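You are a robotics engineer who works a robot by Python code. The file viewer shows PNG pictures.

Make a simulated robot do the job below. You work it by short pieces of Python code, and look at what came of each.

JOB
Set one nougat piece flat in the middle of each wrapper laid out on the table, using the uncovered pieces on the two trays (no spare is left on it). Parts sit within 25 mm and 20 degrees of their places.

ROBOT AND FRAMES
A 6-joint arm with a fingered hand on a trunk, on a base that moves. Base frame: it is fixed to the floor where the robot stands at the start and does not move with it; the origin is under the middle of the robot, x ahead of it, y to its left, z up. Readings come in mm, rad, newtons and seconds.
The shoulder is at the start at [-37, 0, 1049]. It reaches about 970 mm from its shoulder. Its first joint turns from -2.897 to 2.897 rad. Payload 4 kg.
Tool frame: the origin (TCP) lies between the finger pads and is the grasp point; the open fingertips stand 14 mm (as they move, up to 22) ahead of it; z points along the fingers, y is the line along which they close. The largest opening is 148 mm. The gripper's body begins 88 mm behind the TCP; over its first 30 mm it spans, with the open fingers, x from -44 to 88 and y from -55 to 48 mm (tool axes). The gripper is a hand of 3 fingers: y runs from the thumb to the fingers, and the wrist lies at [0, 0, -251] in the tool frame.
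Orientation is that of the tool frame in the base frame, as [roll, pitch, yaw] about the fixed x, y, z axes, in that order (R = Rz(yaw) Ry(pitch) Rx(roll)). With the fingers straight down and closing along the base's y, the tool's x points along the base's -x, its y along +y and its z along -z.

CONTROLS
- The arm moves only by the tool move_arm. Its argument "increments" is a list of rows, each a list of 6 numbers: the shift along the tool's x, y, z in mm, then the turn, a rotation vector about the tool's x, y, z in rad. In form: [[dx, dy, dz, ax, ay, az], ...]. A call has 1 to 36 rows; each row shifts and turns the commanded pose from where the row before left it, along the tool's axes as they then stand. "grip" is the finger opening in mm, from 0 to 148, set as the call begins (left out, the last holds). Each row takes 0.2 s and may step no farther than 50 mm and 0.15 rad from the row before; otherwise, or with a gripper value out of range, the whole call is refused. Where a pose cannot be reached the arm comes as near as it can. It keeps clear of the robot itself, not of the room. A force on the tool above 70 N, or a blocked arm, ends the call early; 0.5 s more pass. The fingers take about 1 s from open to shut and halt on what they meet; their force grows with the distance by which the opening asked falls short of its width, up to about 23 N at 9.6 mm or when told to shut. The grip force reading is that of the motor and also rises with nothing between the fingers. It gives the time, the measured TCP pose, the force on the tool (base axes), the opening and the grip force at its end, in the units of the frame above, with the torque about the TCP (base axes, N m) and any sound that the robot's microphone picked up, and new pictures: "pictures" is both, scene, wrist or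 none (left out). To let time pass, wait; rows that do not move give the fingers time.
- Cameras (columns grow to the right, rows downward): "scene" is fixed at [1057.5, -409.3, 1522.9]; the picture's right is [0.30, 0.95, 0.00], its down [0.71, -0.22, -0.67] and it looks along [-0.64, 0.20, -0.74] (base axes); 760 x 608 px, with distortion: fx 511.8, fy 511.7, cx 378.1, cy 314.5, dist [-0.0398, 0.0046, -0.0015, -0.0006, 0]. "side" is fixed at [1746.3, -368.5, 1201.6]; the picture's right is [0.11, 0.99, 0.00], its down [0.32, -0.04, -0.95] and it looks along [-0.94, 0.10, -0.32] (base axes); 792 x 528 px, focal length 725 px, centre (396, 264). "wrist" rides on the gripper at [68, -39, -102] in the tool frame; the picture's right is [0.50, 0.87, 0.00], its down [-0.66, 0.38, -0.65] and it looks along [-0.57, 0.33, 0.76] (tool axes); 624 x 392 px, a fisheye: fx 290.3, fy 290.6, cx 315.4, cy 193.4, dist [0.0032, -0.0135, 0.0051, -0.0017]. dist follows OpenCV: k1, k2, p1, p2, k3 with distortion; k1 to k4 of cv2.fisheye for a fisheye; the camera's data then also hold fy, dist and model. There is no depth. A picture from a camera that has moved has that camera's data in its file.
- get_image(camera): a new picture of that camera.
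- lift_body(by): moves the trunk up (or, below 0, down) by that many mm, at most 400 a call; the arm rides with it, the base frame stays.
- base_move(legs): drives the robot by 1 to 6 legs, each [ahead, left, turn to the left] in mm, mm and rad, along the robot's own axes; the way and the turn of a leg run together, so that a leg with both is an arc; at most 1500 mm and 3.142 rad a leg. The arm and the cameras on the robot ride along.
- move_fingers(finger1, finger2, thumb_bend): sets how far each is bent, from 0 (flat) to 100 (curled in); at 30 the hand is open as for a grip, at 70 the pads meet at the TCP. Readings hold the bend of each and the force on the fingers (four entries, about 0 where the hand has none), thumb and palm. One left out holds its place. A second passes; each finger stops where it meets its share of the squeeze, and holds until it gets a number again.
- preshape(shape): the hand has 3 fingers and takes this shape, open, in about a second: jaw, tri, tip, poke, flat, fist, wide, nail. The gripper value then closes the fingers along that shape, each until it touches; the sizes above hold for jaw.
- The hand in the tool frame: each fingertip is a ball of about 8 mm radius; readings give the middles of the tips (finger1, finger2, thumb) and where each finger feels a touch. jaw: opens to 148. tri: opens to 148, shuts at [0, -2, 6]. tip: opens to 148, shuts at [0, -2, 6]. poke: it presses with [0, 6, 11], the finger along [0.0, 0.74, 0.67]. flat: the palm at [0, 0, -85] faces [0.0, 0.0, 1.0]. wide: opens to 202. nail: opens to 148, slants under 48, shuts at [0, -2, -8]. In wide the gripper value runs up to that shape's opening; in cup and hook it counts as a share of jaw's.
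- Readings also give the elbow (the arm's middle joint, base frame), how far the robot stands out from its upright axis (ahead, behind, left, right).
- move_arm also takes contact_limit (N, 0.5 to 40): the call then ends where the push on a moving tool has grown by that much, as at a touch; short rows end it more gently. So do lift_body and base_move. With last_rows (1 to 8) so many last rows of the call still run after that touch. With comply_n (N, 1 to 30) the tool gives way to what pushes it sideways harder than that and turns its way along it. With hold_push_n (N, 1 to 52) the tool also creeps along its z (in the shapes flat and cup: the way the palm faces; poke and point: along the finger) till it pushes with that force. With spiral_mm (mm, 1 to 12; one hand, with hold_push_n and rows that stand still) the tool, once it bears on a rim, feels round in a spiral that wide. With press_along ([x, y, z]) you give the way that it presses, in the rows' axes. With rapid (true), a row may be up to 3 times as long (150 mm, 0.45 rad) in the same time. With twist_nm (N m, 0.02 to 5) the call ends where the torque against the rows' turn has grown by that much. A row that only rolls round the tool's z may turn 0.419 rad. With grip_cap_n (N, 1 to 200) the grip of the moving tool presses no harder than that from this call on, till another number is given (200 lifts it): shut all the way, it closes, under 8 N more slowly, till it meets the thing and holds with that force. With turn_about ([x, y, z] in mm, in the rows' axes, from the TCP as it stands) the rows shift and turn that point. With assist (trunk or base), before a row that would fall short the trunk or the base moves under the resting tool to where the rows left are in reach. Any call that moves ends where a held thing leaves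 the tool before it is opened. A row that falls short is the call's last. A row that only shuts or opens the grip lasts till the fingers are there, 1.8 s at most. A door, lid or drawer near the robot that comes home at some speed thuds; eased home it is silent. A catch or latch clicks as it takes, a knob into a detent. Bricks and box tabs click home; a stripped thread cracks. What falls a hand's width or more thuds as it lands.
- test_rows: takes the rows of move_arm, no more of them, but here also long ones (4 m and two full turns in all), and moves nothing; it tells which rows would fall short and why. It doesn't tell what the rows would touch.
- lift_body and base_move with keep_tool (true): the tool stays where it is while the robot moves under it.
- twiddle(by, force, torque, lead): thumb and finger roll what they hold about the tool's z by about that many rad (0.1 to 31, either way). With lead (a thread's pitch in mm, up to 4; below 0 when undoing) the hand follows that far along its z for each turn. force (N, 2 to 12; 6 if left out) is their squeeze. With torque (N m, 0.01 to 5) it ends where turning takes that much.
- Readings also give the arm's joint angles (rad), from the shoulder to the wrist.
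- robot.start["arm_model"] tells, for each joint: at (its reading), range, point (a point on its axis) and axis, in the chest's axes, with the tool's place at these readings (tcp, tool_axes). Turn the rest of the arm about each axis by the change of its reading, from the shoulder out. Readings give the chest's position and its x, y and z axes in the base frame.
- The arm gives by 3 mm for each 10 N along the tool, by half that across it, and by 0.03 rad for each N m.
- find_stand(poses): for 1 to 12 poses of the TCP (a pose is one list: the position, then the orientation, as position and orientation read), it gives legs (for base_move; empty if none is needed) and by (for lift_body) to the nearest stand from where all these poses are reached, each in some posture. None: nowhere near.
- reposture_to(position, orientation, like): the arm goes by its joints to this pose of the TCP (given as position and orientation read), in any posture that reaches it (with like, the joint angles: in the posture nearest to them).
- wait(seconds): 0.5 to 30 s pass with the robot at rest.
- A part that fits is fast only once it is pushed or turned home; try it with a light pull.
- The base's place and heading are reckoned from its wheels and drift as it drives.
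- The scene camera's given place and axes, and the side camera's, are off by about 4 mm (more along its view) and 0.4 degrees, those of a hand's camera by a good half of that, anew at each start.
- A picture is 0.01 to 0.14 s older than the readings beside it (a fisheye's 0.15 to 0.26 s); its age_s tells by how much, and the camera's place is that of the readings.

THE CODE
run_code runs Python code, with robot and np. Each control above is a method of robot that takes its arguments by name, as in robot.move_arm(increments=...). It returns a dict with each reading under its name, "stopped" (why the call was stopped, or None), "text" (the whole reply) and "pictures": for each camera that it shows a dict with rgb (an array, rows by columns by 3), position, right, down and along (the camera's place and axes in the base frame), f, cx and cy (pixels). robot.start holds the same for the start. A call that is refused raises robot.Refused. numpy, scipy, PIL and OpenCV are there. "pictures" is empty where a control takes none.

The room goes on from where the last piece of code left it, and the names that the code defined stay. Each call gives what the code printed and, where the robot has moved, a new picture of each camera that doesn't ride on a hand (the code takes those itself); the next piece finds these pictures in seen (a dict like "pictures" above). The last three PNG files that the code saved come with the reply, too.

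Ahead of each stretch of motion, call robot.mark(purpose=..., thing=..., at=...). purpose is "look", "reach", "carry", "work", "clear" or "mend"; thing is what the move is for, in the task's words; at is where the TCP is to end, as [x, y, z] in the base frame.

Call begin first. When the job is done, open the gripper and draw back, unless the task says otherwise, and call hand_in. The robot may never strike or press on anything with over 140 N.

Request:
begin()

```text
The code runs in /workdir/runs/start0.
clock: 0.0
position: [325.6, -117.6, 994.3]
orientation: [3.141, -0.001, 3.141]
force: [0.6, 0.1, 1.0]
torque: [-0.04, 0.01, -0.02]
grip_width: 147.9
finger_force: 0.0
shape: jaw
bend: [30.0, 30.0, 30.0]
finger forces: [0.1, 0.0, 0.0, 0.0, 0.1, 0.0]
fingertips: [[71.0, 40.7, 5.9], [-71.0, 41.4, 5.9], [0.5, -82.1, 6.4]]
joint angles: [0.356, -0.061, 0.0, 2.089, 0.077, 0.946, -1.965]
elbow: [43.5, -3.0, 1418.4]
trunk travel left (down, up): [-200.0, 117.0]
robot x, y, heading: [-3.2, 1.4, 0.001]
stands out: [407.0, 309.0, 357.0, 260.0]
chest position: [-66.7, -0.1, 1053.7]
chest axes: [[0.9839, 0.0, -0.1789], [0.0, 1.0, 0.0], [0.1789, 0.0, 0.9839]]
at 0 s; pictures: scene, side
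```

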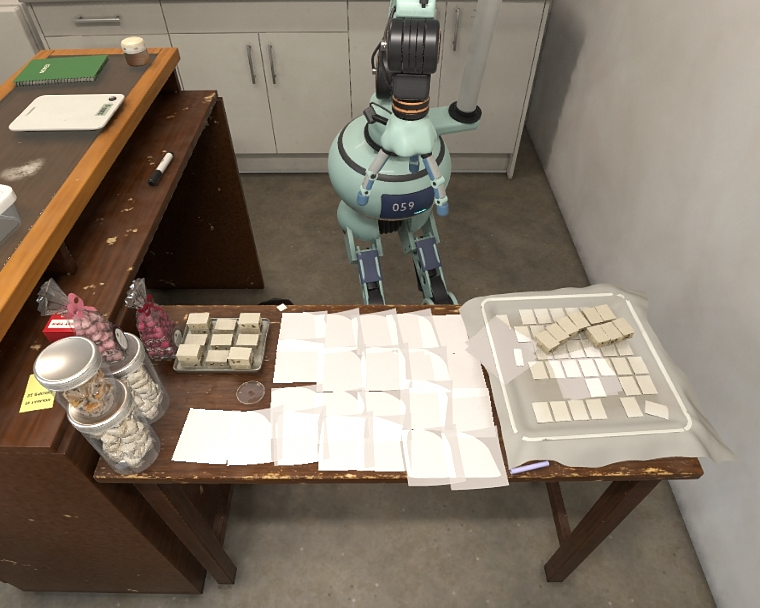

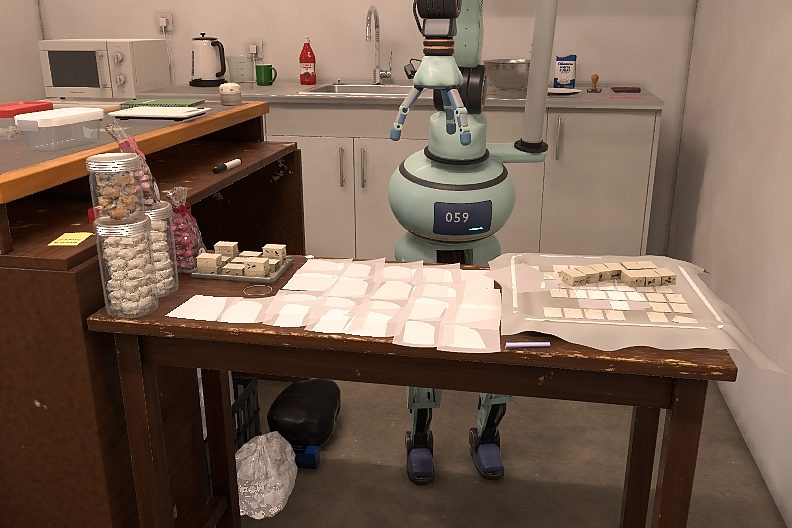

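```python
from PIL import Image
import cv2
print(robot.start.keys())
print(robot.start['arm_model'])
P=robot.start['pictures']
for k,v in P.items():
    print(k,{a:b for a,b in v.items() if a!='rgb'})
def crop(im,box,s,name,interp=cv2.INTER_CUBIC):
    x0,y0,x1,y1=box
    c=cv2.resize(im[y0:y1,x0:x1],None,fx=s,fy=s,interpolation=interp)
    Image.fromarray(c).save(name)
    return c
sc=P['scene']['rgb']; sd=P['side']['rgb']
crop(sc,(160,290,520,500),4,'a.png')
crop(sc,(460,275,740,475),5,'b.png')
w=robot.get_image(camera='wrist')
print(w.keys())
```

```text
dict_keys(['stopped', 'text', 'clock', 'position', 'orientation', 'force', 'torque', 'grip_width', 'finger_force', 'shape', 'bend', 'finger forces', 'fingertips', 'joint angles', 'elbow', 'trunk travel left (down, up)', 'robot x, y, heading', 'stands out', 'chest position', 'chest axes', 'pictures', 'arm_model'])
{'at': [0.35535, -0.06056, 0.0, 2.08864, 0.07679, 0.94614, -1.96576], 'range': [[-2.86234, 2.86234], [-1.46608, 2.05949], [0.0, 0.0], [0.03491, 2.56563], [-2.86234, 2.86234], [-2.00713, 2.00713], [-3.00197, 3.00197]], 'point': [[30.0, 0.0, -167.5], [30.0, 0.0, 0.0], [23.6, 2.4, 112.1], [44.3, -5.3, 376.0], [153.1, -45.7, 361.3], [350.8, -119.0, 257.6], [363.3, -119.0, 188.7]], 'axis': [[0.0, 0.0, -1.0], [0.3478, 0.9376, 0.0], [0.0, 0.0, 0.0], [0.3478, 0.9376, 0.0], [0.8413, -0.3121, -0.4414], [0.3786, 0.923, 0.0689], [0.1789, 0.0, -0.9839]], 'slides': [False, False, False, False, False, False, False], 'tcp': [395.7, -119.0, 10.9], 'tool_axes': [[-0.9839, 0.0, -0.1789], [0.0, 1.0, 0.0], [0.1789, 0.0, -0.9839]]}
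scene {'position': array([1057.5, -409.3, 1522.9]), 'right': array([0.3014, 0.9535, 0.    ]), 'down': array([ 0.7064, -0.2233, -0.6717]), 'along': array([-0.6404,  0.2025, -0.7409]), 'f': 511.8, 'cx': 378.1, 'cy': 314.5, 'fy': 511.7, 'dist': array([-0.0398,  0.0046, -0.0015, -0.0006,  0.    ]), 'model': 'radial', 'age_s': 0.087}
wrist {'position': array([ 256.4, -157.6, 1095.5]), 'right': array([-4.995e-01,  8.663e-01, -6.000e-04]), 'down': array([0.6546, 0.3779, 0.6549]), 'along': array([ 0.5676,  0.3267, -0.7557]), 'f': 290.3, 'cx': 315.4, 'cy': 193.4, 'fy': 290.6, 'dist': array([ 0.0032, -0.0135,  0.0051, -0.0017]), 'model': 'fisheye', 'age_s': 0.195}
side {'position': array([1746.3, -368.5, 1201.6]), 'right': array([0.1101, 0.9939, 0.    ]), 'down': array([ 0.3182, -0.0352, -0.9474]), 'along': array([-0.9416,  0.1043, -0.3201]), 'f': 725.3, 'cx': 396.0, 'cy': 264.0, 'age_s': 0.085}
dict_keys(['stopped', 'text', 'taken', 'pictures'])
at 0 s; pictures: a.png, b.png
```

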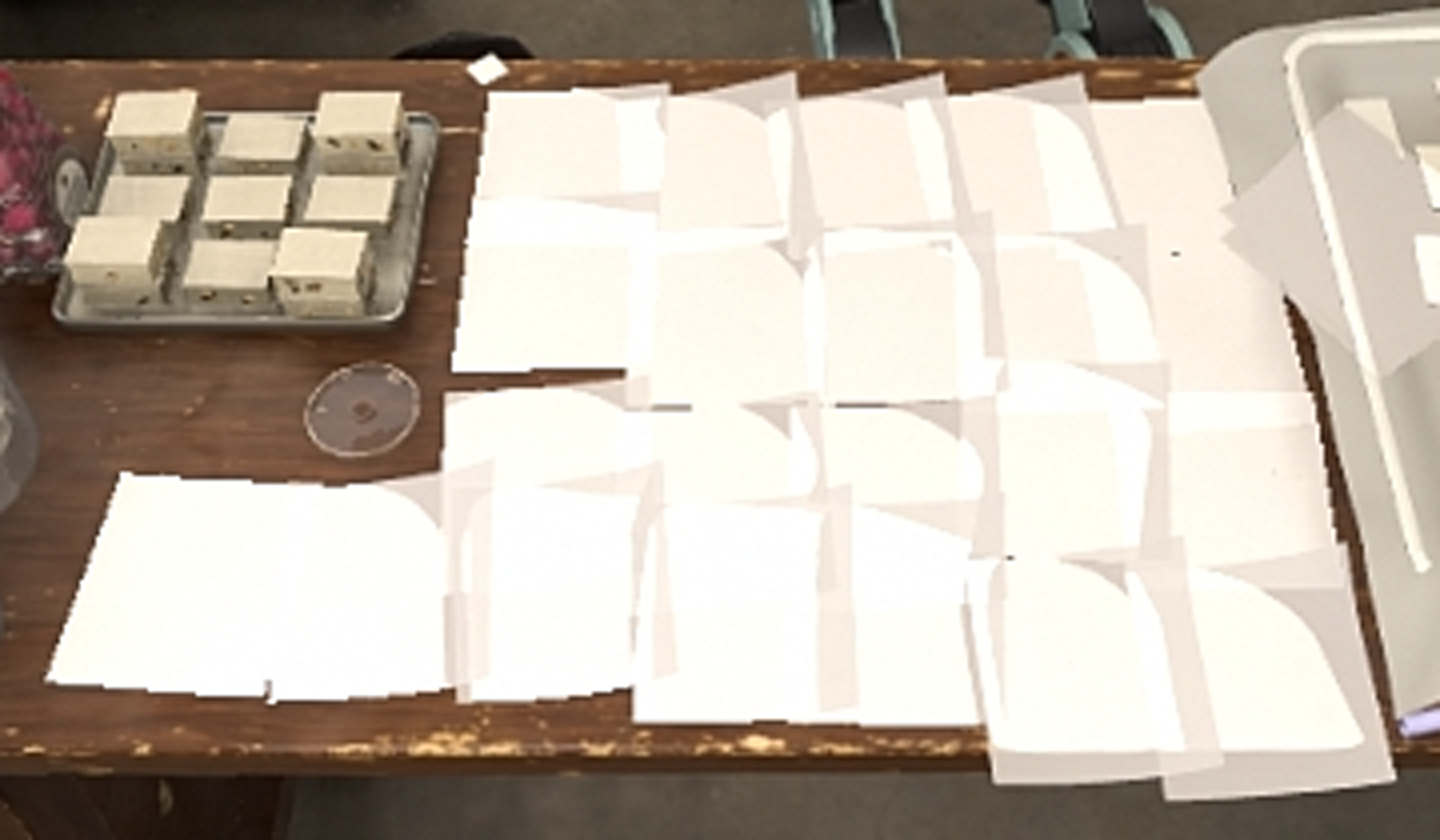

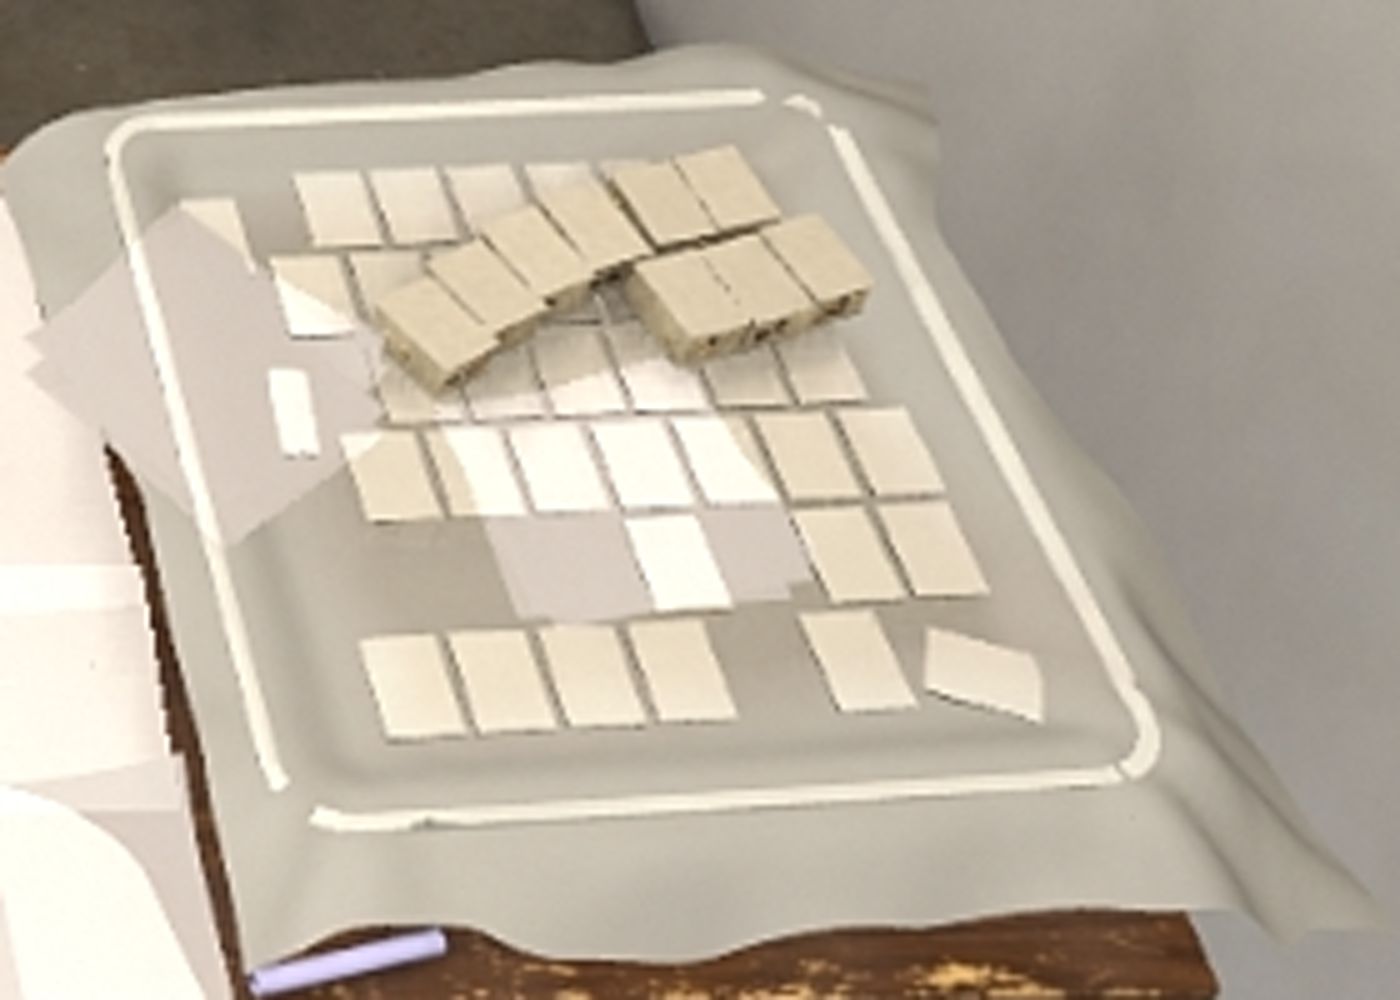

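```python
wr=w['pictures']['wrist']['rgb']
crop(wr,(0,0,624,392),2.5,'a.png')
crop(sd,(150,225,520,365),4,'b.png')
crop(sd,(480,235,760,365),5,'c.png')
```

```text
at 0 s; pictures: a.png, b.png, c.png
```

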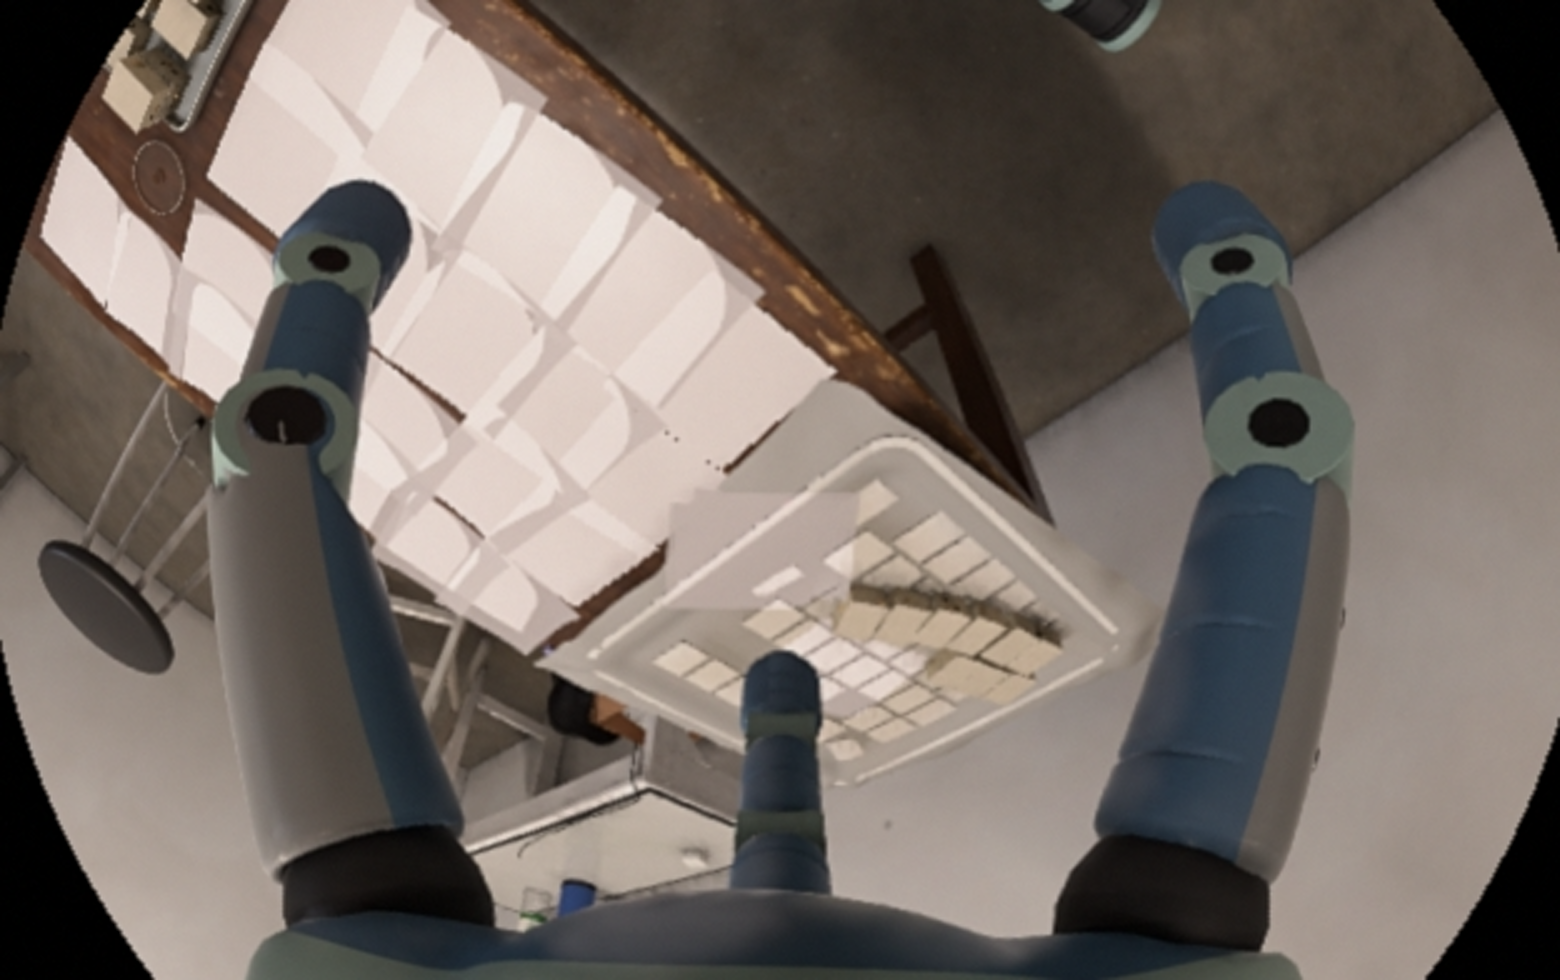

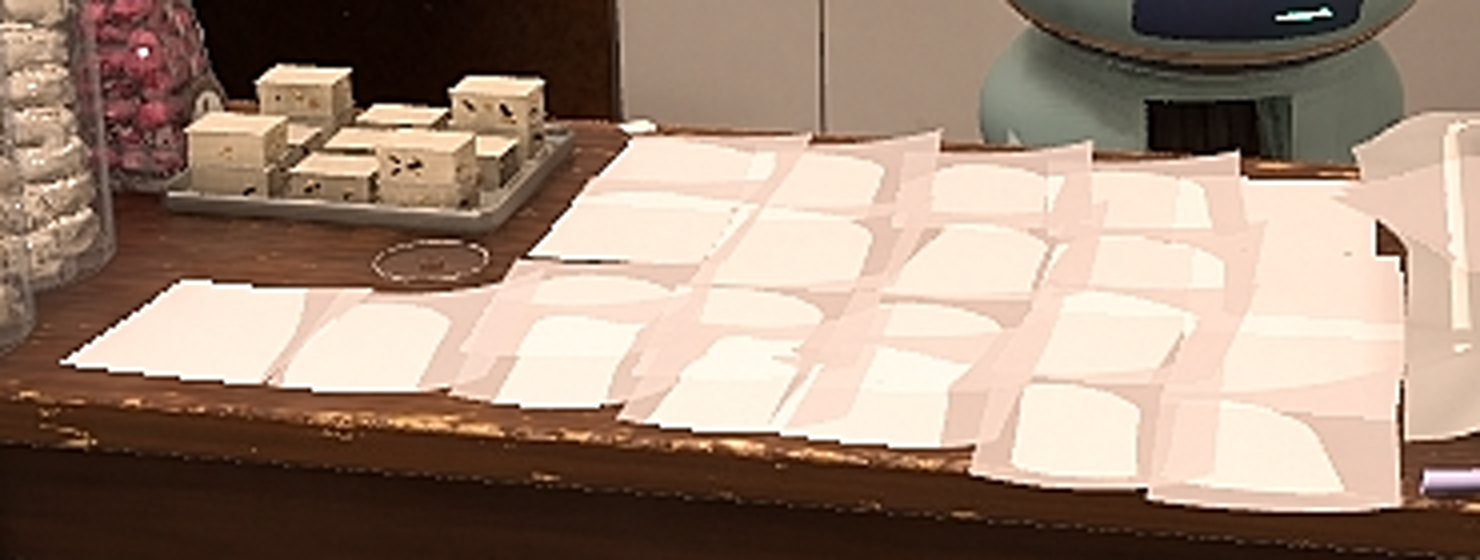

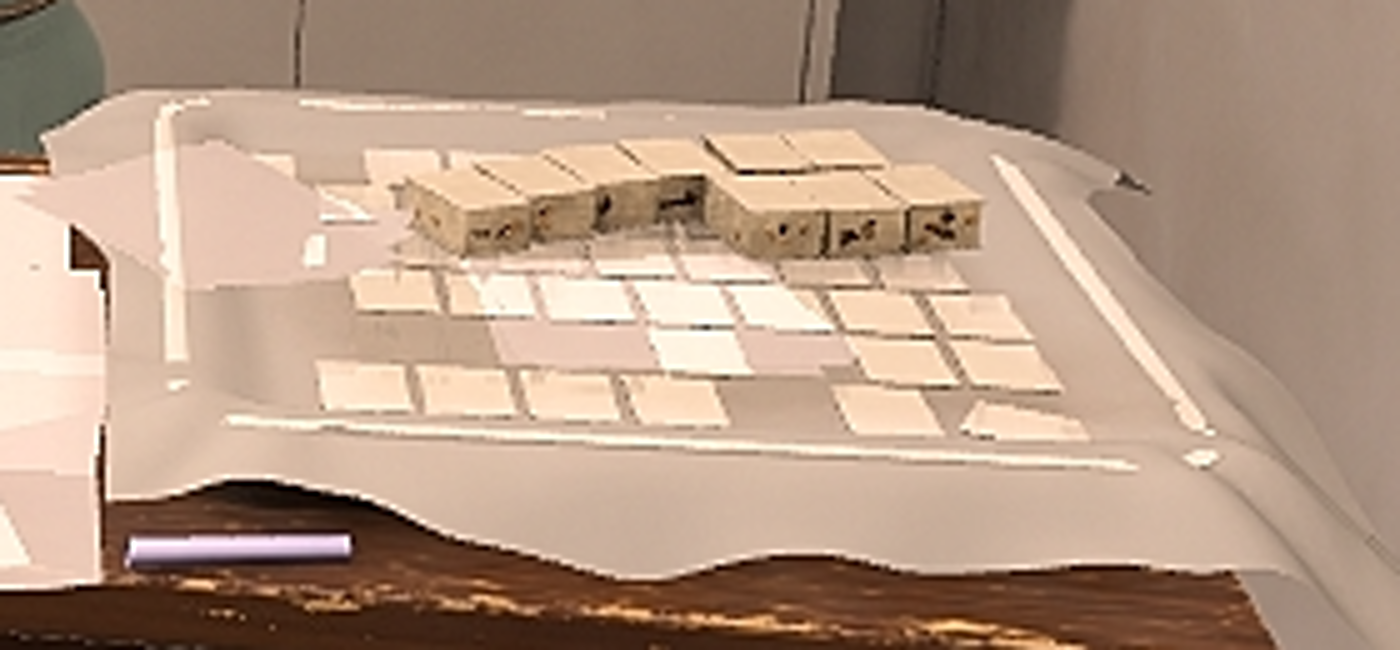

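```python
from scipy.spatial.transform import Rotation as Rot
from scipy.optimize import least_squares
def camR(c): return np.array([c['right'],c['down'],c['along']],float)
def proj(c,X):
    X=np.asarray(X,float); sh=X.shape[:-1]
    Xc=(X.reshape(-1,3)-np.asarray(c['position']))@camR(c).T
    fx=c['f']; fy=c.get('fy',fx); m=c.get('model',None)
    if m=='fisheye':
        r=np.hypot(Xc[:,0],Xc[:,1]); th=np.arctan2(r,Xc[:,2]); k=c['dist']
        td=th*(1+k[0]*th**2+k[1]*th**4+k[2]*th**6+k[3]*th**8)
        x=Xc[:,0]/np.maximum(r,1e-9)*td; y=Xc[:,1]/np.maximum(r,1e-9)*td
    else:
        x=Xc[:,0]/Xc[:,2]; y=Xc[:,1]/Xc[:,2]
        if m=='radial':
            k1,k2,p1,p2,k3=c['dist']; r2=x*x+y*y; g=1+k1*r2+k2*r2**2+k3*r2**3
            x,y=x*g+2*p1*x*y+p2*(r2+2*x*x), y*g+p1*(r2+2*y*y)+2*p2*x*y
    return np.stack([fx*x+c['cx'],fy*y+c['cy']],-1).reshape(sh+(2,))
def ray(c,uv):
    fx=c['f']; fy=c.get('fy',fx); m=c.get('model',None)
    K=np.array([[fx,0,c['cx']],[0,fy,c['cy']],[0,0,1.]])
    if m=='fisheye':
        x=(uv[0]-c['cx'])/fx; y=(uv[1]-c['cy'])/fy; td=np.hypot(x,y); th=td; k=c['dist']
        for i in range(20): th=td/(1+k[0]*th**2+k[1]*th**4+k[2]*th**6+k[3]*th**8)
        d=np.array([x/td*np.sin(th),y/td*np.sin(th),np.cos(th)])
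    elif m=='radial':
        p=cv2.undistortPoints(np.array([[uv]],float),K,np.array(c['dist']))[0,0]; d=np.array([p[0],p[1],1])
    else: d=np.array([(uv[0]-c['cx'])/fx,(uv[1]-c['cy'])/fy,1])
    d=camR(c).T@d
    return d/np.linalg.norm(d)
def onz(c,uv,z):
    d=ray(c,uv); o=np.asarray(c['position'],float); return o+d*(z-o[2])/d[2]
def tri(obs):
    A=np.zeros((3,3)); b=np.zeros(3)
    for c,uv in obs:
        d=ray(c,uv); M=np.eye(3)-np.outer(d,d); A+=M; b+=M@np.asarray(c['position'])
    X=np.linalg.solve(A,b)
    return X,[np.round(proj(c,X)-uv,1) for c,uv in obs]
def ortho(c,z,xr,yr,s,im=None):
    # picture: rows along +x, columns along +y (as the scene camera sees it)
    xs=np.arange(xr[0],xr[1],1/s); ys=np.arange(yr[0],yr[1],1/s)
    X=np.stack(np.broadcast_arrays(xs[:,None],ys[None,:],z),-1)
    uv=proj(c,X).astype(np.float32)
    return cv2.remap(c['rgb'] if im is None else im,uv[...,0],uv[...,1],cv2.INTER_CUBIC)
def grid(im,xr,yr,s,step=50):
    im=np.ascontiguousarray(im).copy()
    for x in np.arange(np.ceil(xr[0]/step)*step,xr[1],step):
        r=int((x-xr[0])*s); cv2.line(im,(0,r),(12,r),(255,0,0),1); cv2.putText(im,str(int(x)),(14,r+4),0,0.45,(255,0,0),1)
        for y in np.arange(np.ceil(yr[0]/step)*step,yr[1],step):
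            cv2.drawMarker(im,(int((y-yr[0])*s),r),(0,120,255),cv2.MARKER_CROSS,6,1)
    for y in np.arange(np.ceil(yr[0]/step)*step,yr[1],step):
        r=int((y-yr[0])*s); cv2.line(im,(r,0),(r,12),(255,0,0),1); cv2.putText(im,str(int(y)),(r-15,26),0,0.45,(255,0,0),1)
    return im
S0=P['scene']; D0=P['side']; W0=w['pictures']['wrist']
def cA(u,v): return np.array([160+(u+.5)/4-.5,290+(v+.5)/4-.5])
def cB(u,v): return np.array([460+(u+.5)/5-.5,275+(v+.5)/5-.5])
def dA(u,v): return np.array([150+(u+.5)/4-.5,225+(v+.5)/4-.5])
def dB(u,v): return np.array([480+(u+.5)/5-.5,235+(v+.5)/5-.5])
def wA(u,v): return np.array([(u+.5)/2.5-.5,(v+.5)/2.5-.5])
pts={'w corner near left':[(S0,cA(47,680)),(D0,dA(60,364))],
'w corner far left':[(S0,cA(121,474)),(D0,dA(180,281))],
'w corner r2':[(S0,cA(452,371)),(D0,dA(529,256)),(W0,wA(208,178))],
'w corner r1':[(S0,cA(489,93)),(D0,dA(632,139))],
'ring':[(S0,cA(362,410)),(D0,dA(432,262)),(W0,wA(159,177))],
'scrap':[(S0,cA(488,69)),(D0,dA(638,127))],
'w near right':[(S0,cA(1396,779)),(D0,dA(1400,508))],
'top piece NR corner nr':[(S0,cA(360,274)),(D0,dA(461,148))],
'top piece NL corner nl':[(S0,cA(64,262)),(D0,dA(186,130))],
'top piece FR corner fr':[(S0,cA(402,92)),(D0,dA(545,79))],
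'top piece FL corner fl':[(S0,cA(119,92)),(D0,dA(277,66))],
'big piece corner':[(S0,cB(872,284)),(D0,dB(985,199))],
'big piece corner2':[(S0,cB(441,378)),(D0,dB(466,211))],
'big piece corner3':[(S0,cB(735,146)),(D0,dB(855,130))],
'covered':[(S0,cB(388,741)),(D0,dB(326,408))],
'covered2':[(S0,cB(989,593)),(D0,dB(1061,390))],
}
for k,v in pts.items():
    X,e=tri(v); print(k,X.round(1),e)
```

```text
w corner near left [ 579.9 -627.2  727.3] [array([-2.7,  0.9]), array([2.7, 0.1])]
w corner far left [ 485.8 -590.9  727.3] [array([-2.9,  0.9]), array([3. , 0.1])]
w corner r2 [ 486.6 -435.   736.9] [array([-1. ,  2.7]), array([ 2.3, -1.8]), array([-0.3, -1.6])]
w corner r1 [ 307.3 -388.6  729.8] [array([-2.2,  0.7]), array([ 2.3, -0.3])]
ring [ 497.7 -477.9  739.9] [array([-1.2,  2.7]), array([ 2.3, -1.8]), array([-0.1, -1.4])]
scrap [ 291.1 -385.8  731. ] [array([-2. ,  0.7]), array([ 2.2, -0.3])]
w near right [ 791.2 -106.5  734.4] [array([-0.9,  0.3]), array([ 1. , -0.3])]
top piece NR corner nr [ 440.7 -466.6  771.7] [array([-2.1,  0.7]), array([ 2.2, -0.1])]
top piece NL corner nl [ 389.2 -599.3  768.1] [array([-2.6,  0.7]), array([2.6, 0.1])]
top piece FR corner fr [ 332.7 -430.8  771.3] [array([-2.1,  0.7]), array([ 2.2, -0.2])]
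top piece FL corner fl [ 286.9 -567.9  768.5] [array([-2.7,  0.7]), array([2.7, 0. ])]
big piece corner [602.4 255.3 774.5] [array([ 0.4, -0.1]), array([-0.4,  0.2])]
big piece corner2 [591.4  70.8 773.6] [array([ 0.1, -0. ]), array([-0.1,  0. ])]
big piece corner3 [523.3 245.  775. ] [array([-0.2,  0.1]), array([ 0.2, -0.1])]
covered [713.9 -15.8 754.4] [array([-0.3,  0.1]), array([ 0.3, -0.1])]
covered2 [728.2 221.5 755.5] [array([0., 0.]), array([0., 0.])]
at 0 s; pictures: none, as the robot has not moved
```

```python
TH=np.radians(-17.5)
EA=np.array([np.cos(TH),np.sin(TH),0]); EB=np.array([-np.sin(TH),np.cos(TH),0])
def T2B(a,b,z): 
    a,b,z=np.broadcast_arrays(a,b,z)
    return a[...,None]*EA+b[...,None]*EB+z[...,None]*np.array([0,0,1.])
def B2T(X): X=np.asarray(X); return np.stack([X@EA,X@EB,X[...,2]],-1)
def orthoT(c,z,ar,br,s,im=None):
    xs=np.arange(ar[0],ar[1],1/s); ys=np.arange(br[0],br[1],1/s)
    X=T2B(xs[:,None],ys[None,:],np.array(float(z)))
    uv=proj(c,X).astype(np.float32)
    return cv2.remap(c['rgb'] if im is None else im,uv[...,0],uv[...,1],cv2.INTER_CUBIC)
def stretch(im,lo,hi): return np.clip((im.astype(float)-lo)/(hi-lo)*255,0,255).astype(np.uint8)
ar=(370,820); br=(-500,200)
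for n,c,lo,hi in [('a',S0,190,255),('b',D0,150,255),('c',W0,150,245)]:
    Image.fromarray(grid(stretch(orthoT(c,733,ar,br,2),lo,hi),ar,br,2)).save(n+'.png')
```

```text
at 0 s; pictures: a.png, b.png, c.png
```

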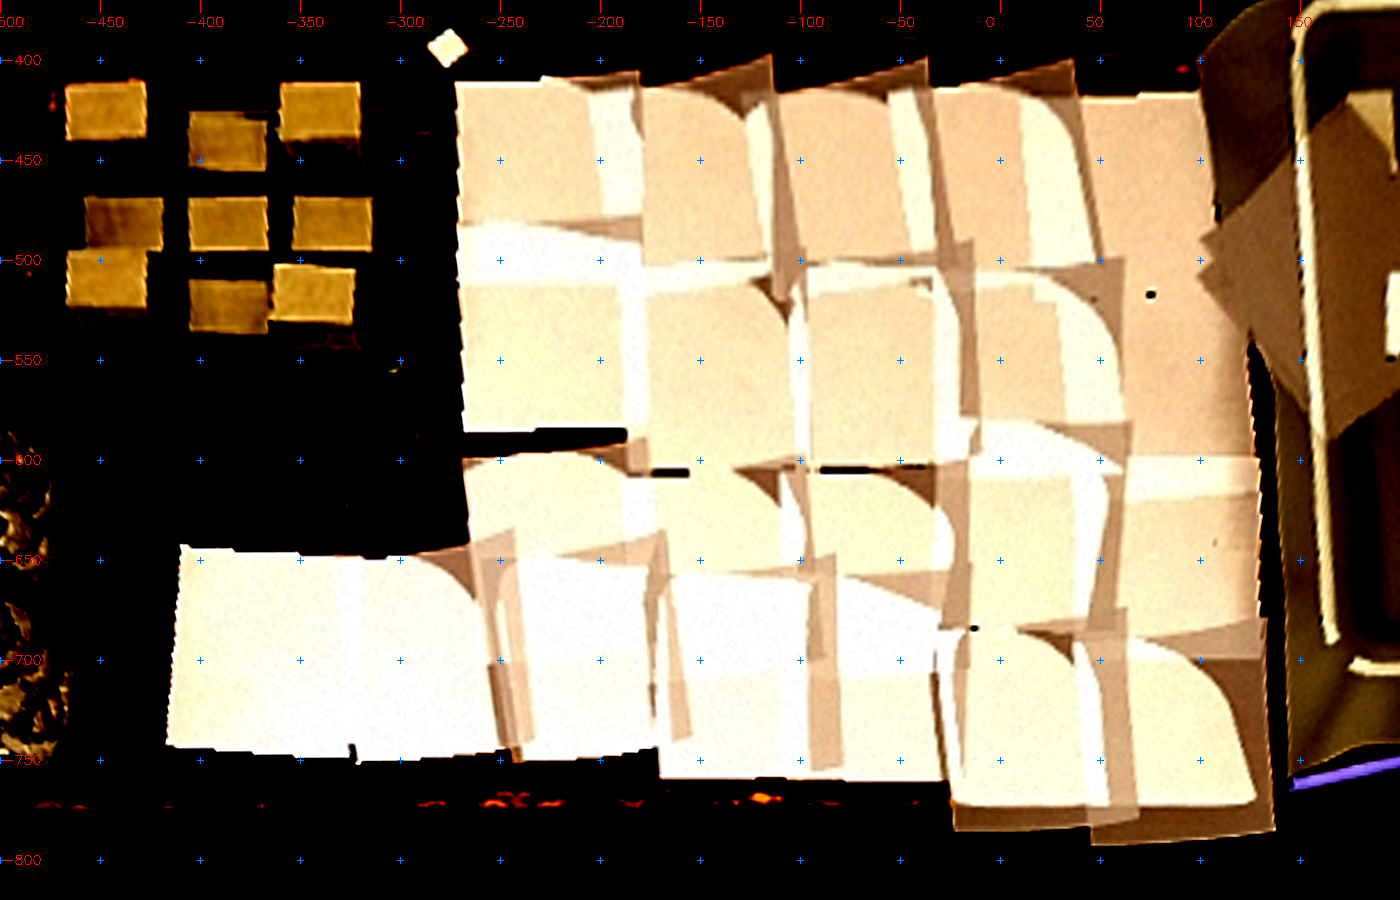

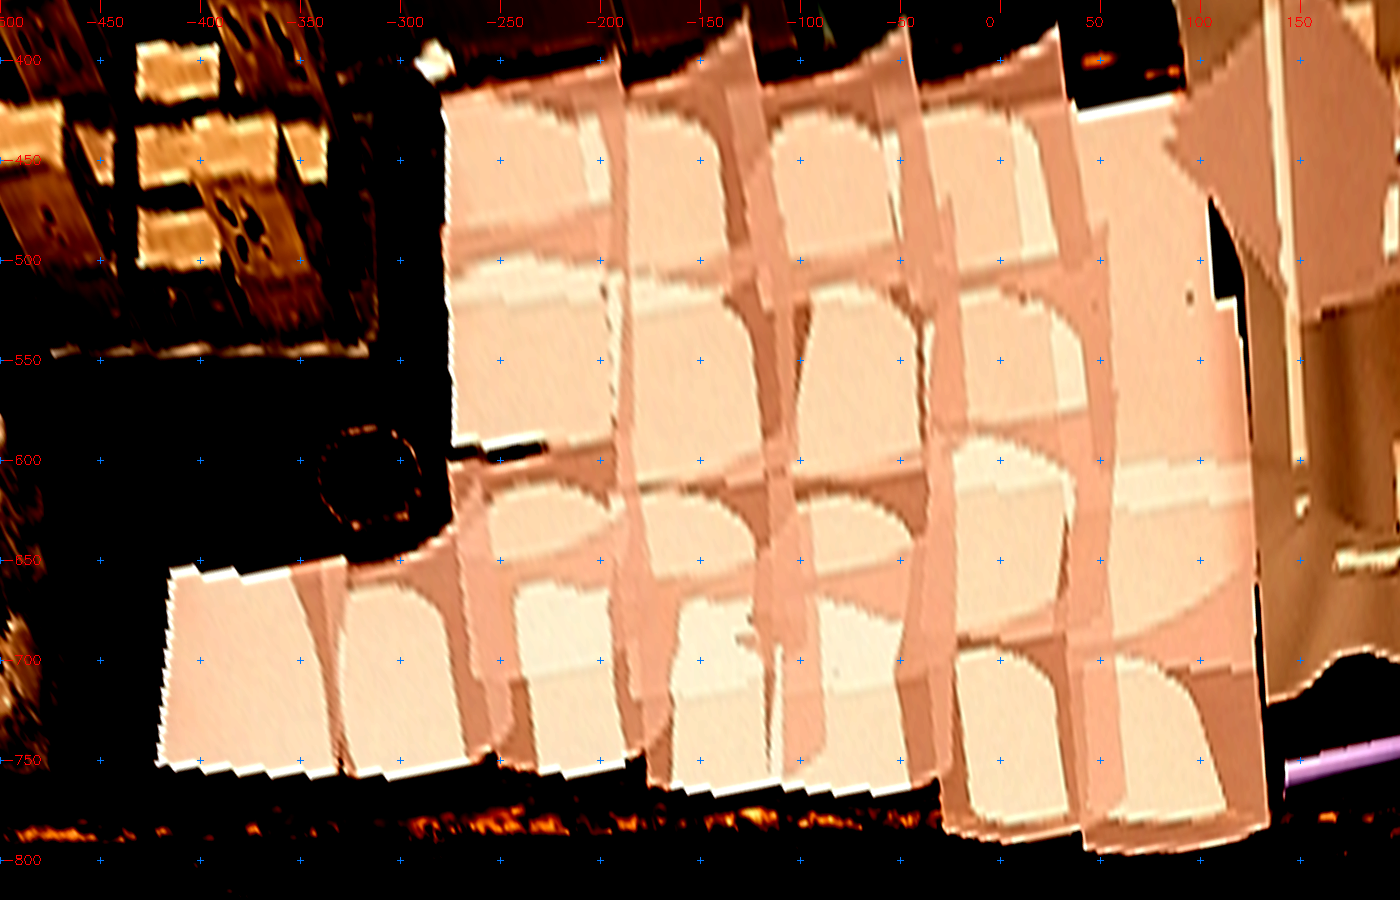

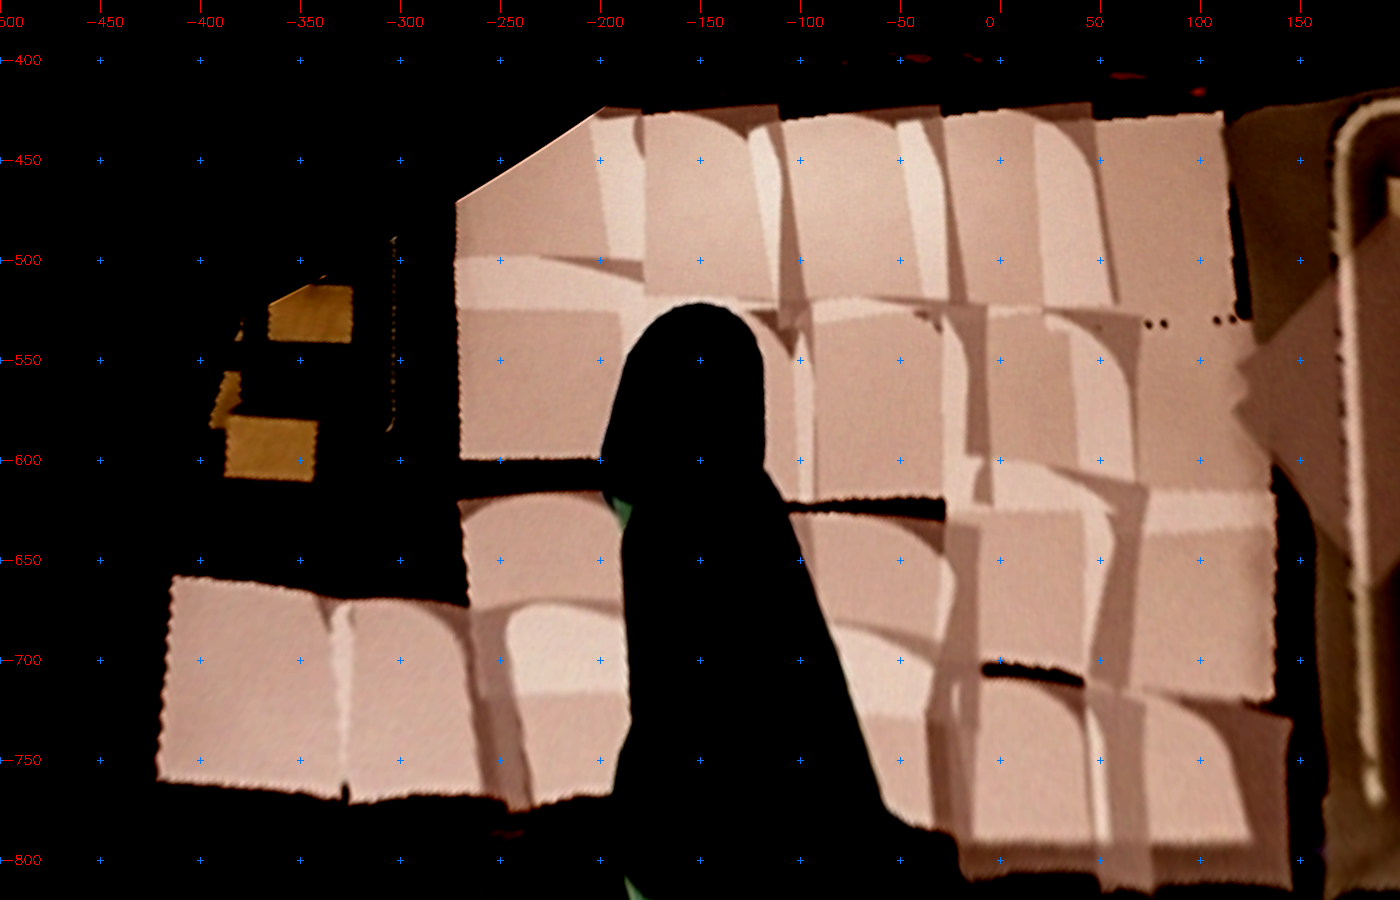

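```python
def Rof(r): return Rot.from_euler('xyz',r['orientation']).as_matrix()
st=robot.start
R0=Rof(st); p0=np.array(st['position'])
tips=np.array(st['fingertips'])@R0.T+p0
print(tips)
def show(c,box,s,name,pts=None,rad=None,lines=None,gam=None):
    x0,y0,x1,y1=box
    im=cv2.resize(c['rgb'][y0:y1,x0:x1],None,fx=s,fy=s,interpolation=cv2.INTER_CUBIC)
    if gam: im=(255*(im/255.)**gam).astype(np.uint8)
    def f(X):
        uv=proj(c,X); return ((uv-[x0,y0]+.5)*s-.5)
    if pts is not None:
        for X in pts:
            q=f(X); cv2.drawMarker(im,tuple(int(round(t)) for t in q),(255,0,0),cv2.MARKER_CROSS,8,1)
            if rad:
                rr=rad/np.linalg.norm(X-c['position'])*c['f']*s
                cv2.circle(im,tuple(int(round(t)) for t in q),int(rr),(255,255,0),1)
    if lines is not None:
        for L in lines:
            cv2.polylines(im,[(f(np.array(L))*16).round().astype(np.int32)],False,(255,0,0),1,cv2.LINE_AA,4)
    if name: Image.fromarray(im).save(name)
    return im
show(S0,(340,120,470,230),9,'a.png',tips,8)
show(D0,(375,60,490,160),9,'b.png',tips,8)
show(W0,(0,0,624,392),2.5,'c.png',tips,8)
```

```text
[[ 254.61829516  -76.85443578  988.49512496]
 [ 396.6186145   -76.23859279  988.35353984]
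 [ 325.04489708 -199.69587803  987.85184749]]
at 0 s; pictures: a.png, b.png, c.png
```

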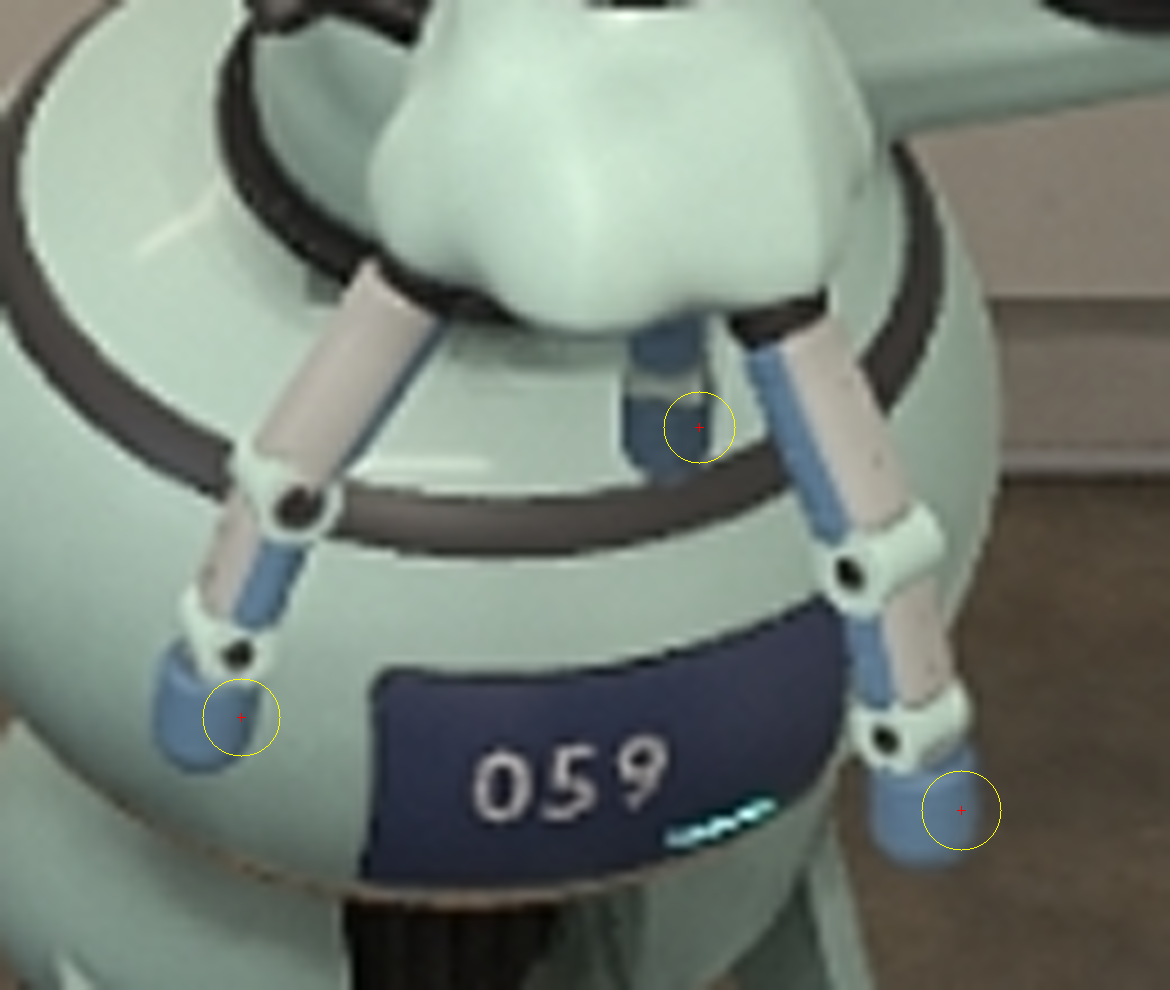

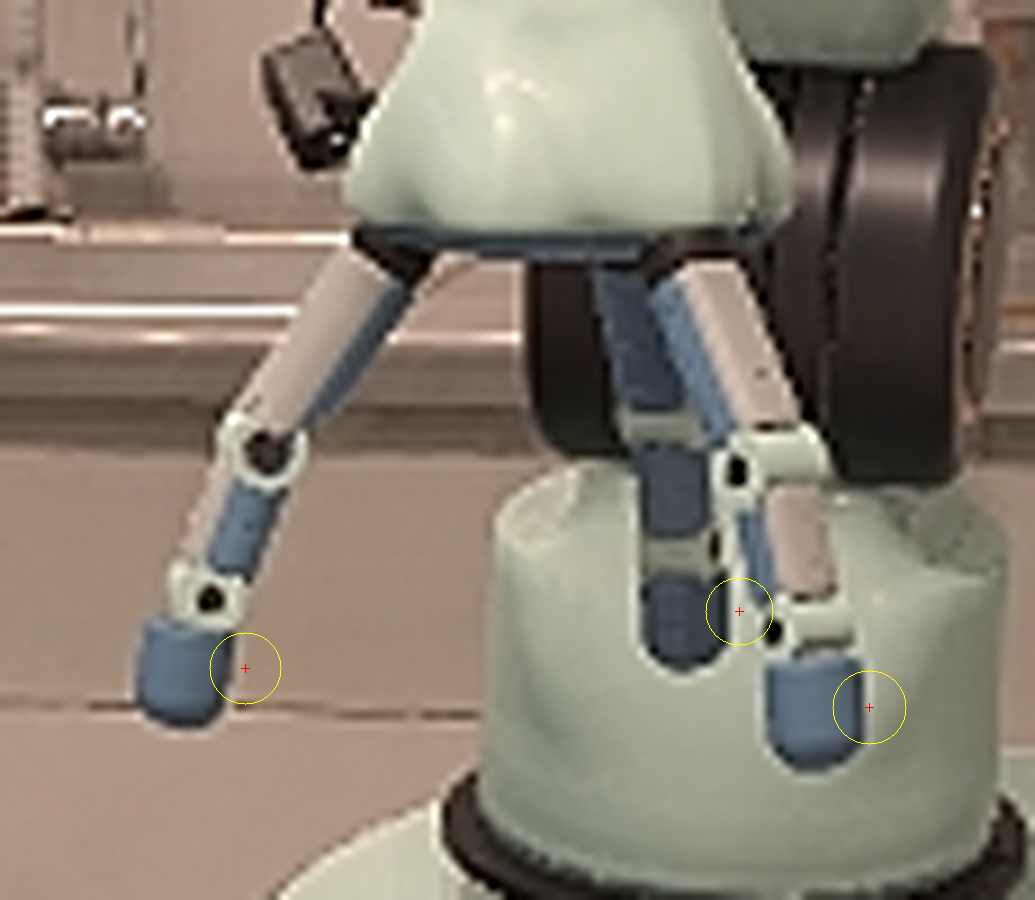

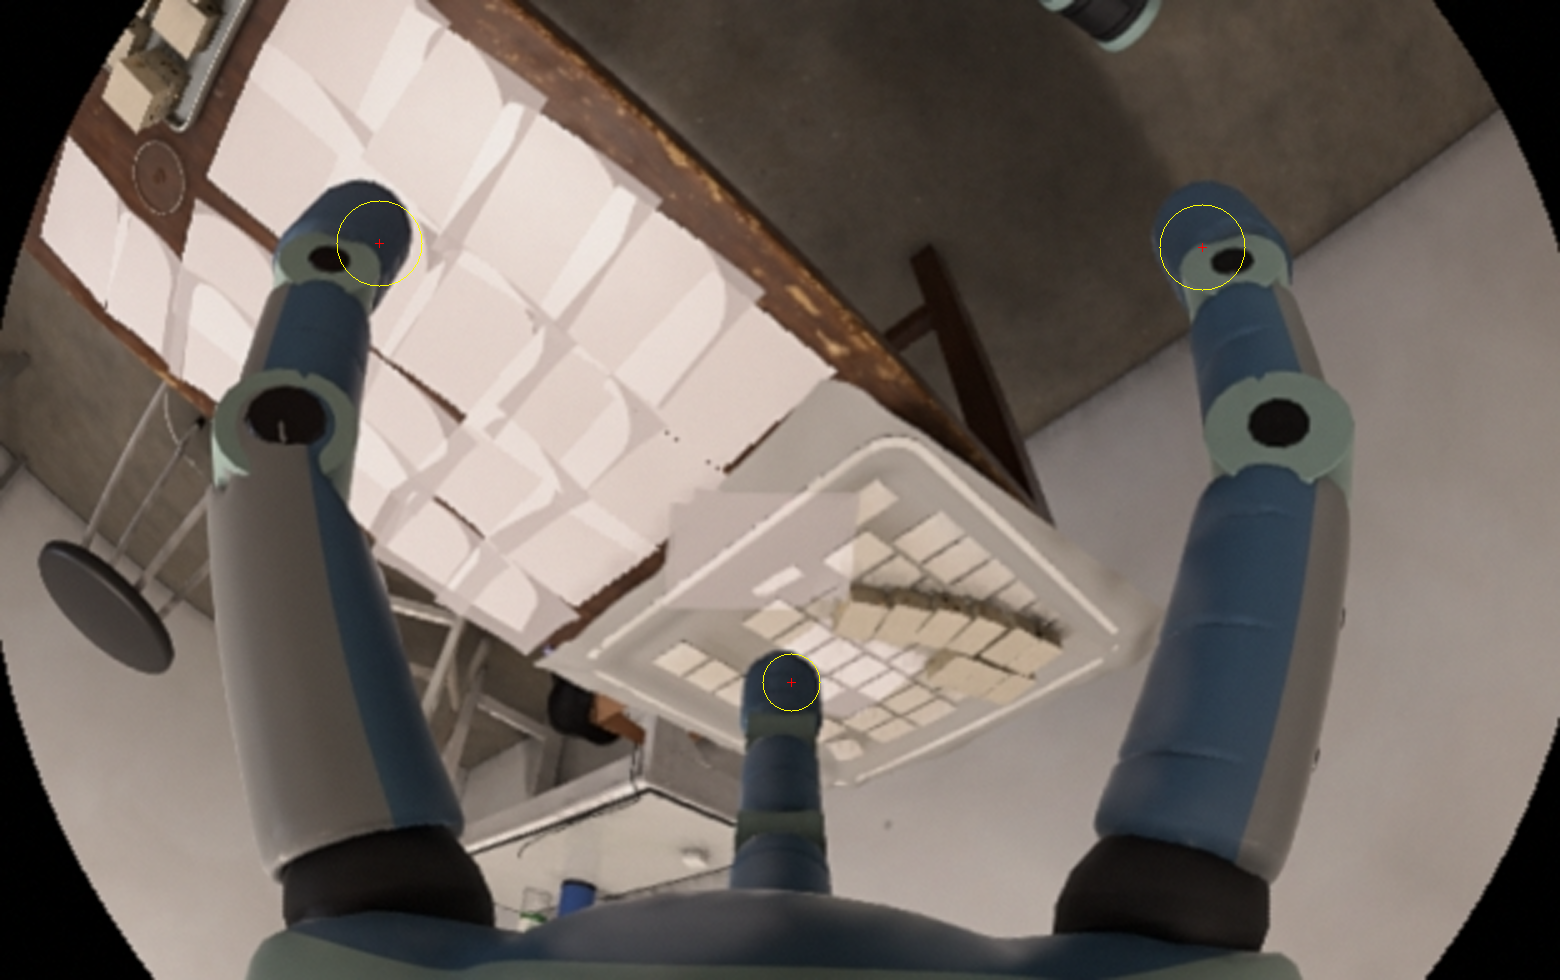

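```python
def adj(c,d):
    c2=dict(c); R=Rot.from_rotvec(d[3:6]).as_matrix()
    c2['position']=np.asarray(c['position'])+d[:3]
    for k in('right','down','along'): c2[k]=R@np.asarray(c[k])
    return c2
def o2px(c,u,v,z=733,ar=(370,820),br=(-500,200),s=2):
    return proj(c,T2B(np.array(ar[0]+v/s),np.array(br[0]+u/s),np.array(float(z))))
def cr(x0,y0,s): return lambda u,v: np.array([x0+(u+.5)/s-.5,y0+(v+.5)/s-.5])
sT=cr(340,120,9); dT=cr(375,60,9)
tipobs=[('S',0,sT(667,435)),('S',1,sT(924,816)),('S',2,sT(204,722)),('D',0,dT(683,627)),('D',1,dT(814,723)),('D',2,dT(185,680)),
        ('W',0,wA(1206,236)),('W',1,wA(781,688)),('W',2,wA(359,234))]
C0={'S':S0,'D':D0,'W':W0}
flat=[ {'S':o2px(S0,181,545),'D':o2px(D0,170,570),'W':o2px(W0,173,576)},
 {'S':o2px(S0,166,744),'D':o2px(D0,156,765),'W':o2px(W0,157,779)},
 {'S':o2px(S0,464,432),'D':o2px(D0,452,447),'W':o2px(W0,460,458)},
 {'S':o2px(S0,456,82),'D':o2px(D0,441,93)},
 {'S':cA(362,410),'D':dA(432,262),'W':wA(159,177)},
 {'S':cA(488,69),'D':dA(638,127)},
 {'S':o2px(S0,1259,458),'W':o2px(W0,1273,493)},
 {'S':o2px(S0,660,778),'D':o2px(D0,648,785)},
]
free=[{'S':v[0][1],'D':v[1][1]} for k,v in pts.items() if 'piece' in k or 'covered' in k or 'near right' in k]
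free[0]['W']=wA(533,656)
free[1]['W']=wA(139,133)
free[-3]['W']=wA(1062,646)
free[-2]['W']=wA(652,661)
def resid(x):
    cams={k:adj(C0[k],x[6*i:6*i+6]*[1,1,1,1e-3,1e-3,1e-3]) for i,k in enumerate('SDW')}
    r=[]
    r+=list(x[0:3]/4)+list(x[3:6]/6)+list(x[6:9]/4)+list(x[9:12]/6)+list(x[12:15]/2)+list(x[15:18]/3.5)
    zt=x[18]; dz,dr=x[19:21]; r+=[dz/3,dr/3]
    tl=np.array(st['fingertips'],float); rad=tl[:,:2]/np.linalg.norm(tl[:,:2],axis=1)[:,None]
    tl=tl+np.c_[rad*dr,np.ones(3)*dz]; tp=tl@R0.T+p0
    for k,i,uv in tipobs: r+=list((proj(cams[k],tp[i])-uv)/(1.2 if k=='W' else .5))
    j=21
    for f in flat:
        X=np.array([x[j],x[j+1],zt]); j+=2
        for k,uv in f.items(): r+=list((proj(cams[k],X)-uv)/.6)
    for f in free:
        X=x[j:j+3]; j+=3
        for k,uv in f.items(): r+=list((proj(cams[k],X)-uv)/.6)
    return np.array(r)
x0=[0]*18+[738,0,0]
for f in flat: x0+=list(onz(S0,f['S'],738)[:2])
for f in free: x0+=list(tri([(C0[k],uv) for k,uv in f.items()])[0])
sol=least_squares(resid,np.array(x0,float),loss='soft_l1')
x=sol.x; print(x[:18].reshape(3,6).round(1),x[18:21].round(1)); r=resid(x); print(np.round(r[20:],1))
print(x[21+2*len(flat):].reshape(-1,3).round(1))
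dS,dD,dW=[x[6*i:6*i+6]*[1,1,1,1e-3,1e-3,1e-3] for i in range(3)]
S1=adj(S0,dS);D1=adj(D0,dD);W1=adj(W0,dW)
```

```text
[[10.1  1.5  6.7  0.6  0.7 -2.2]
 [-2.4  3.  -0.2 -3.4  2.9 -7.4]
 [ 0.8  2.5 -1.   0.3  1.3  1.2]] [ 7.398e+02 -2.000e-01  1.200e+00]
[-0.4 -0.8  0.3 -0.2  0.   0.1  0.3 -0.5  0.6 -0.4 -0.6  1.1 -0.6  0.2
  0.8 -0.9 -0.   0.3 -0.2  0.3  0.6 -1.  -0.7  0.1  0.2 -0.  -0.1 -0.4
 -0.5  0.2 -0.3 -0.8  0.1 -0.5 -0.3  0.8 -0.2 -0.   0.2  0.2  0.5  0.8
 -0.6  2.   1.  -1.6 -0.2  0.2  0.2 -0.4 -0.4  0.4  0.5  0.1 -0.2 -0.3
  0.1  1.1  0.2  0.1  0.9 -0.4 -3.  -2.6  0.2 -0.2 -0.3  0.1  0.1  0.1
  0.2 -0.  -0.2 -0.   0.  -0.  -0.   0.  -0.2  0.1  0.2  0.   0.5 -0.2
 -0.4  0.2  1.  -0.3 -0.9  0.3 -0.6  0.8 -0.1  0.2  1.3  1.1  0.4  0.1
 -0.6 -0.1  0.4  0.  -0.6  0.2  0.5 -0.3]
[[ 801.6 -102.2  741.8]
 [ 450.5 -458.9  780. ]
 [ 400.9 -590.   778.4]
 [ 342.4 -422.8  779.3]
 [ 298.5 -558.6  778.2]
 [ 611.2  261.1  778.4]
 [ 600.3   76.5  778.4]
 [ 532.2  250.8  778.5]
 [ 724.   -11.8  760.7]
 [ 738.1  225.4  760.4]]
at 0 s; pictures: none, as the robot has not moved
```

```python
ar=(420,620); br=(-520,-270)
Image.fromarray(grid(orthoT(S1,779,ar,br,5),ar,br,5,20)).save('a.png')
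Image.fromarray(grid(orthoT(S1,761,ar,br,5),ar,br,5,20)).save('b.png')
ar=(410,610); br=(210,470)
Image.fromarray(grid(orthoT(S1,778.4,ar,br,5),ar,br,5,20)).save('c.png')
```

```text
at 0 s; pictures: a.png, b.png, c.png
```

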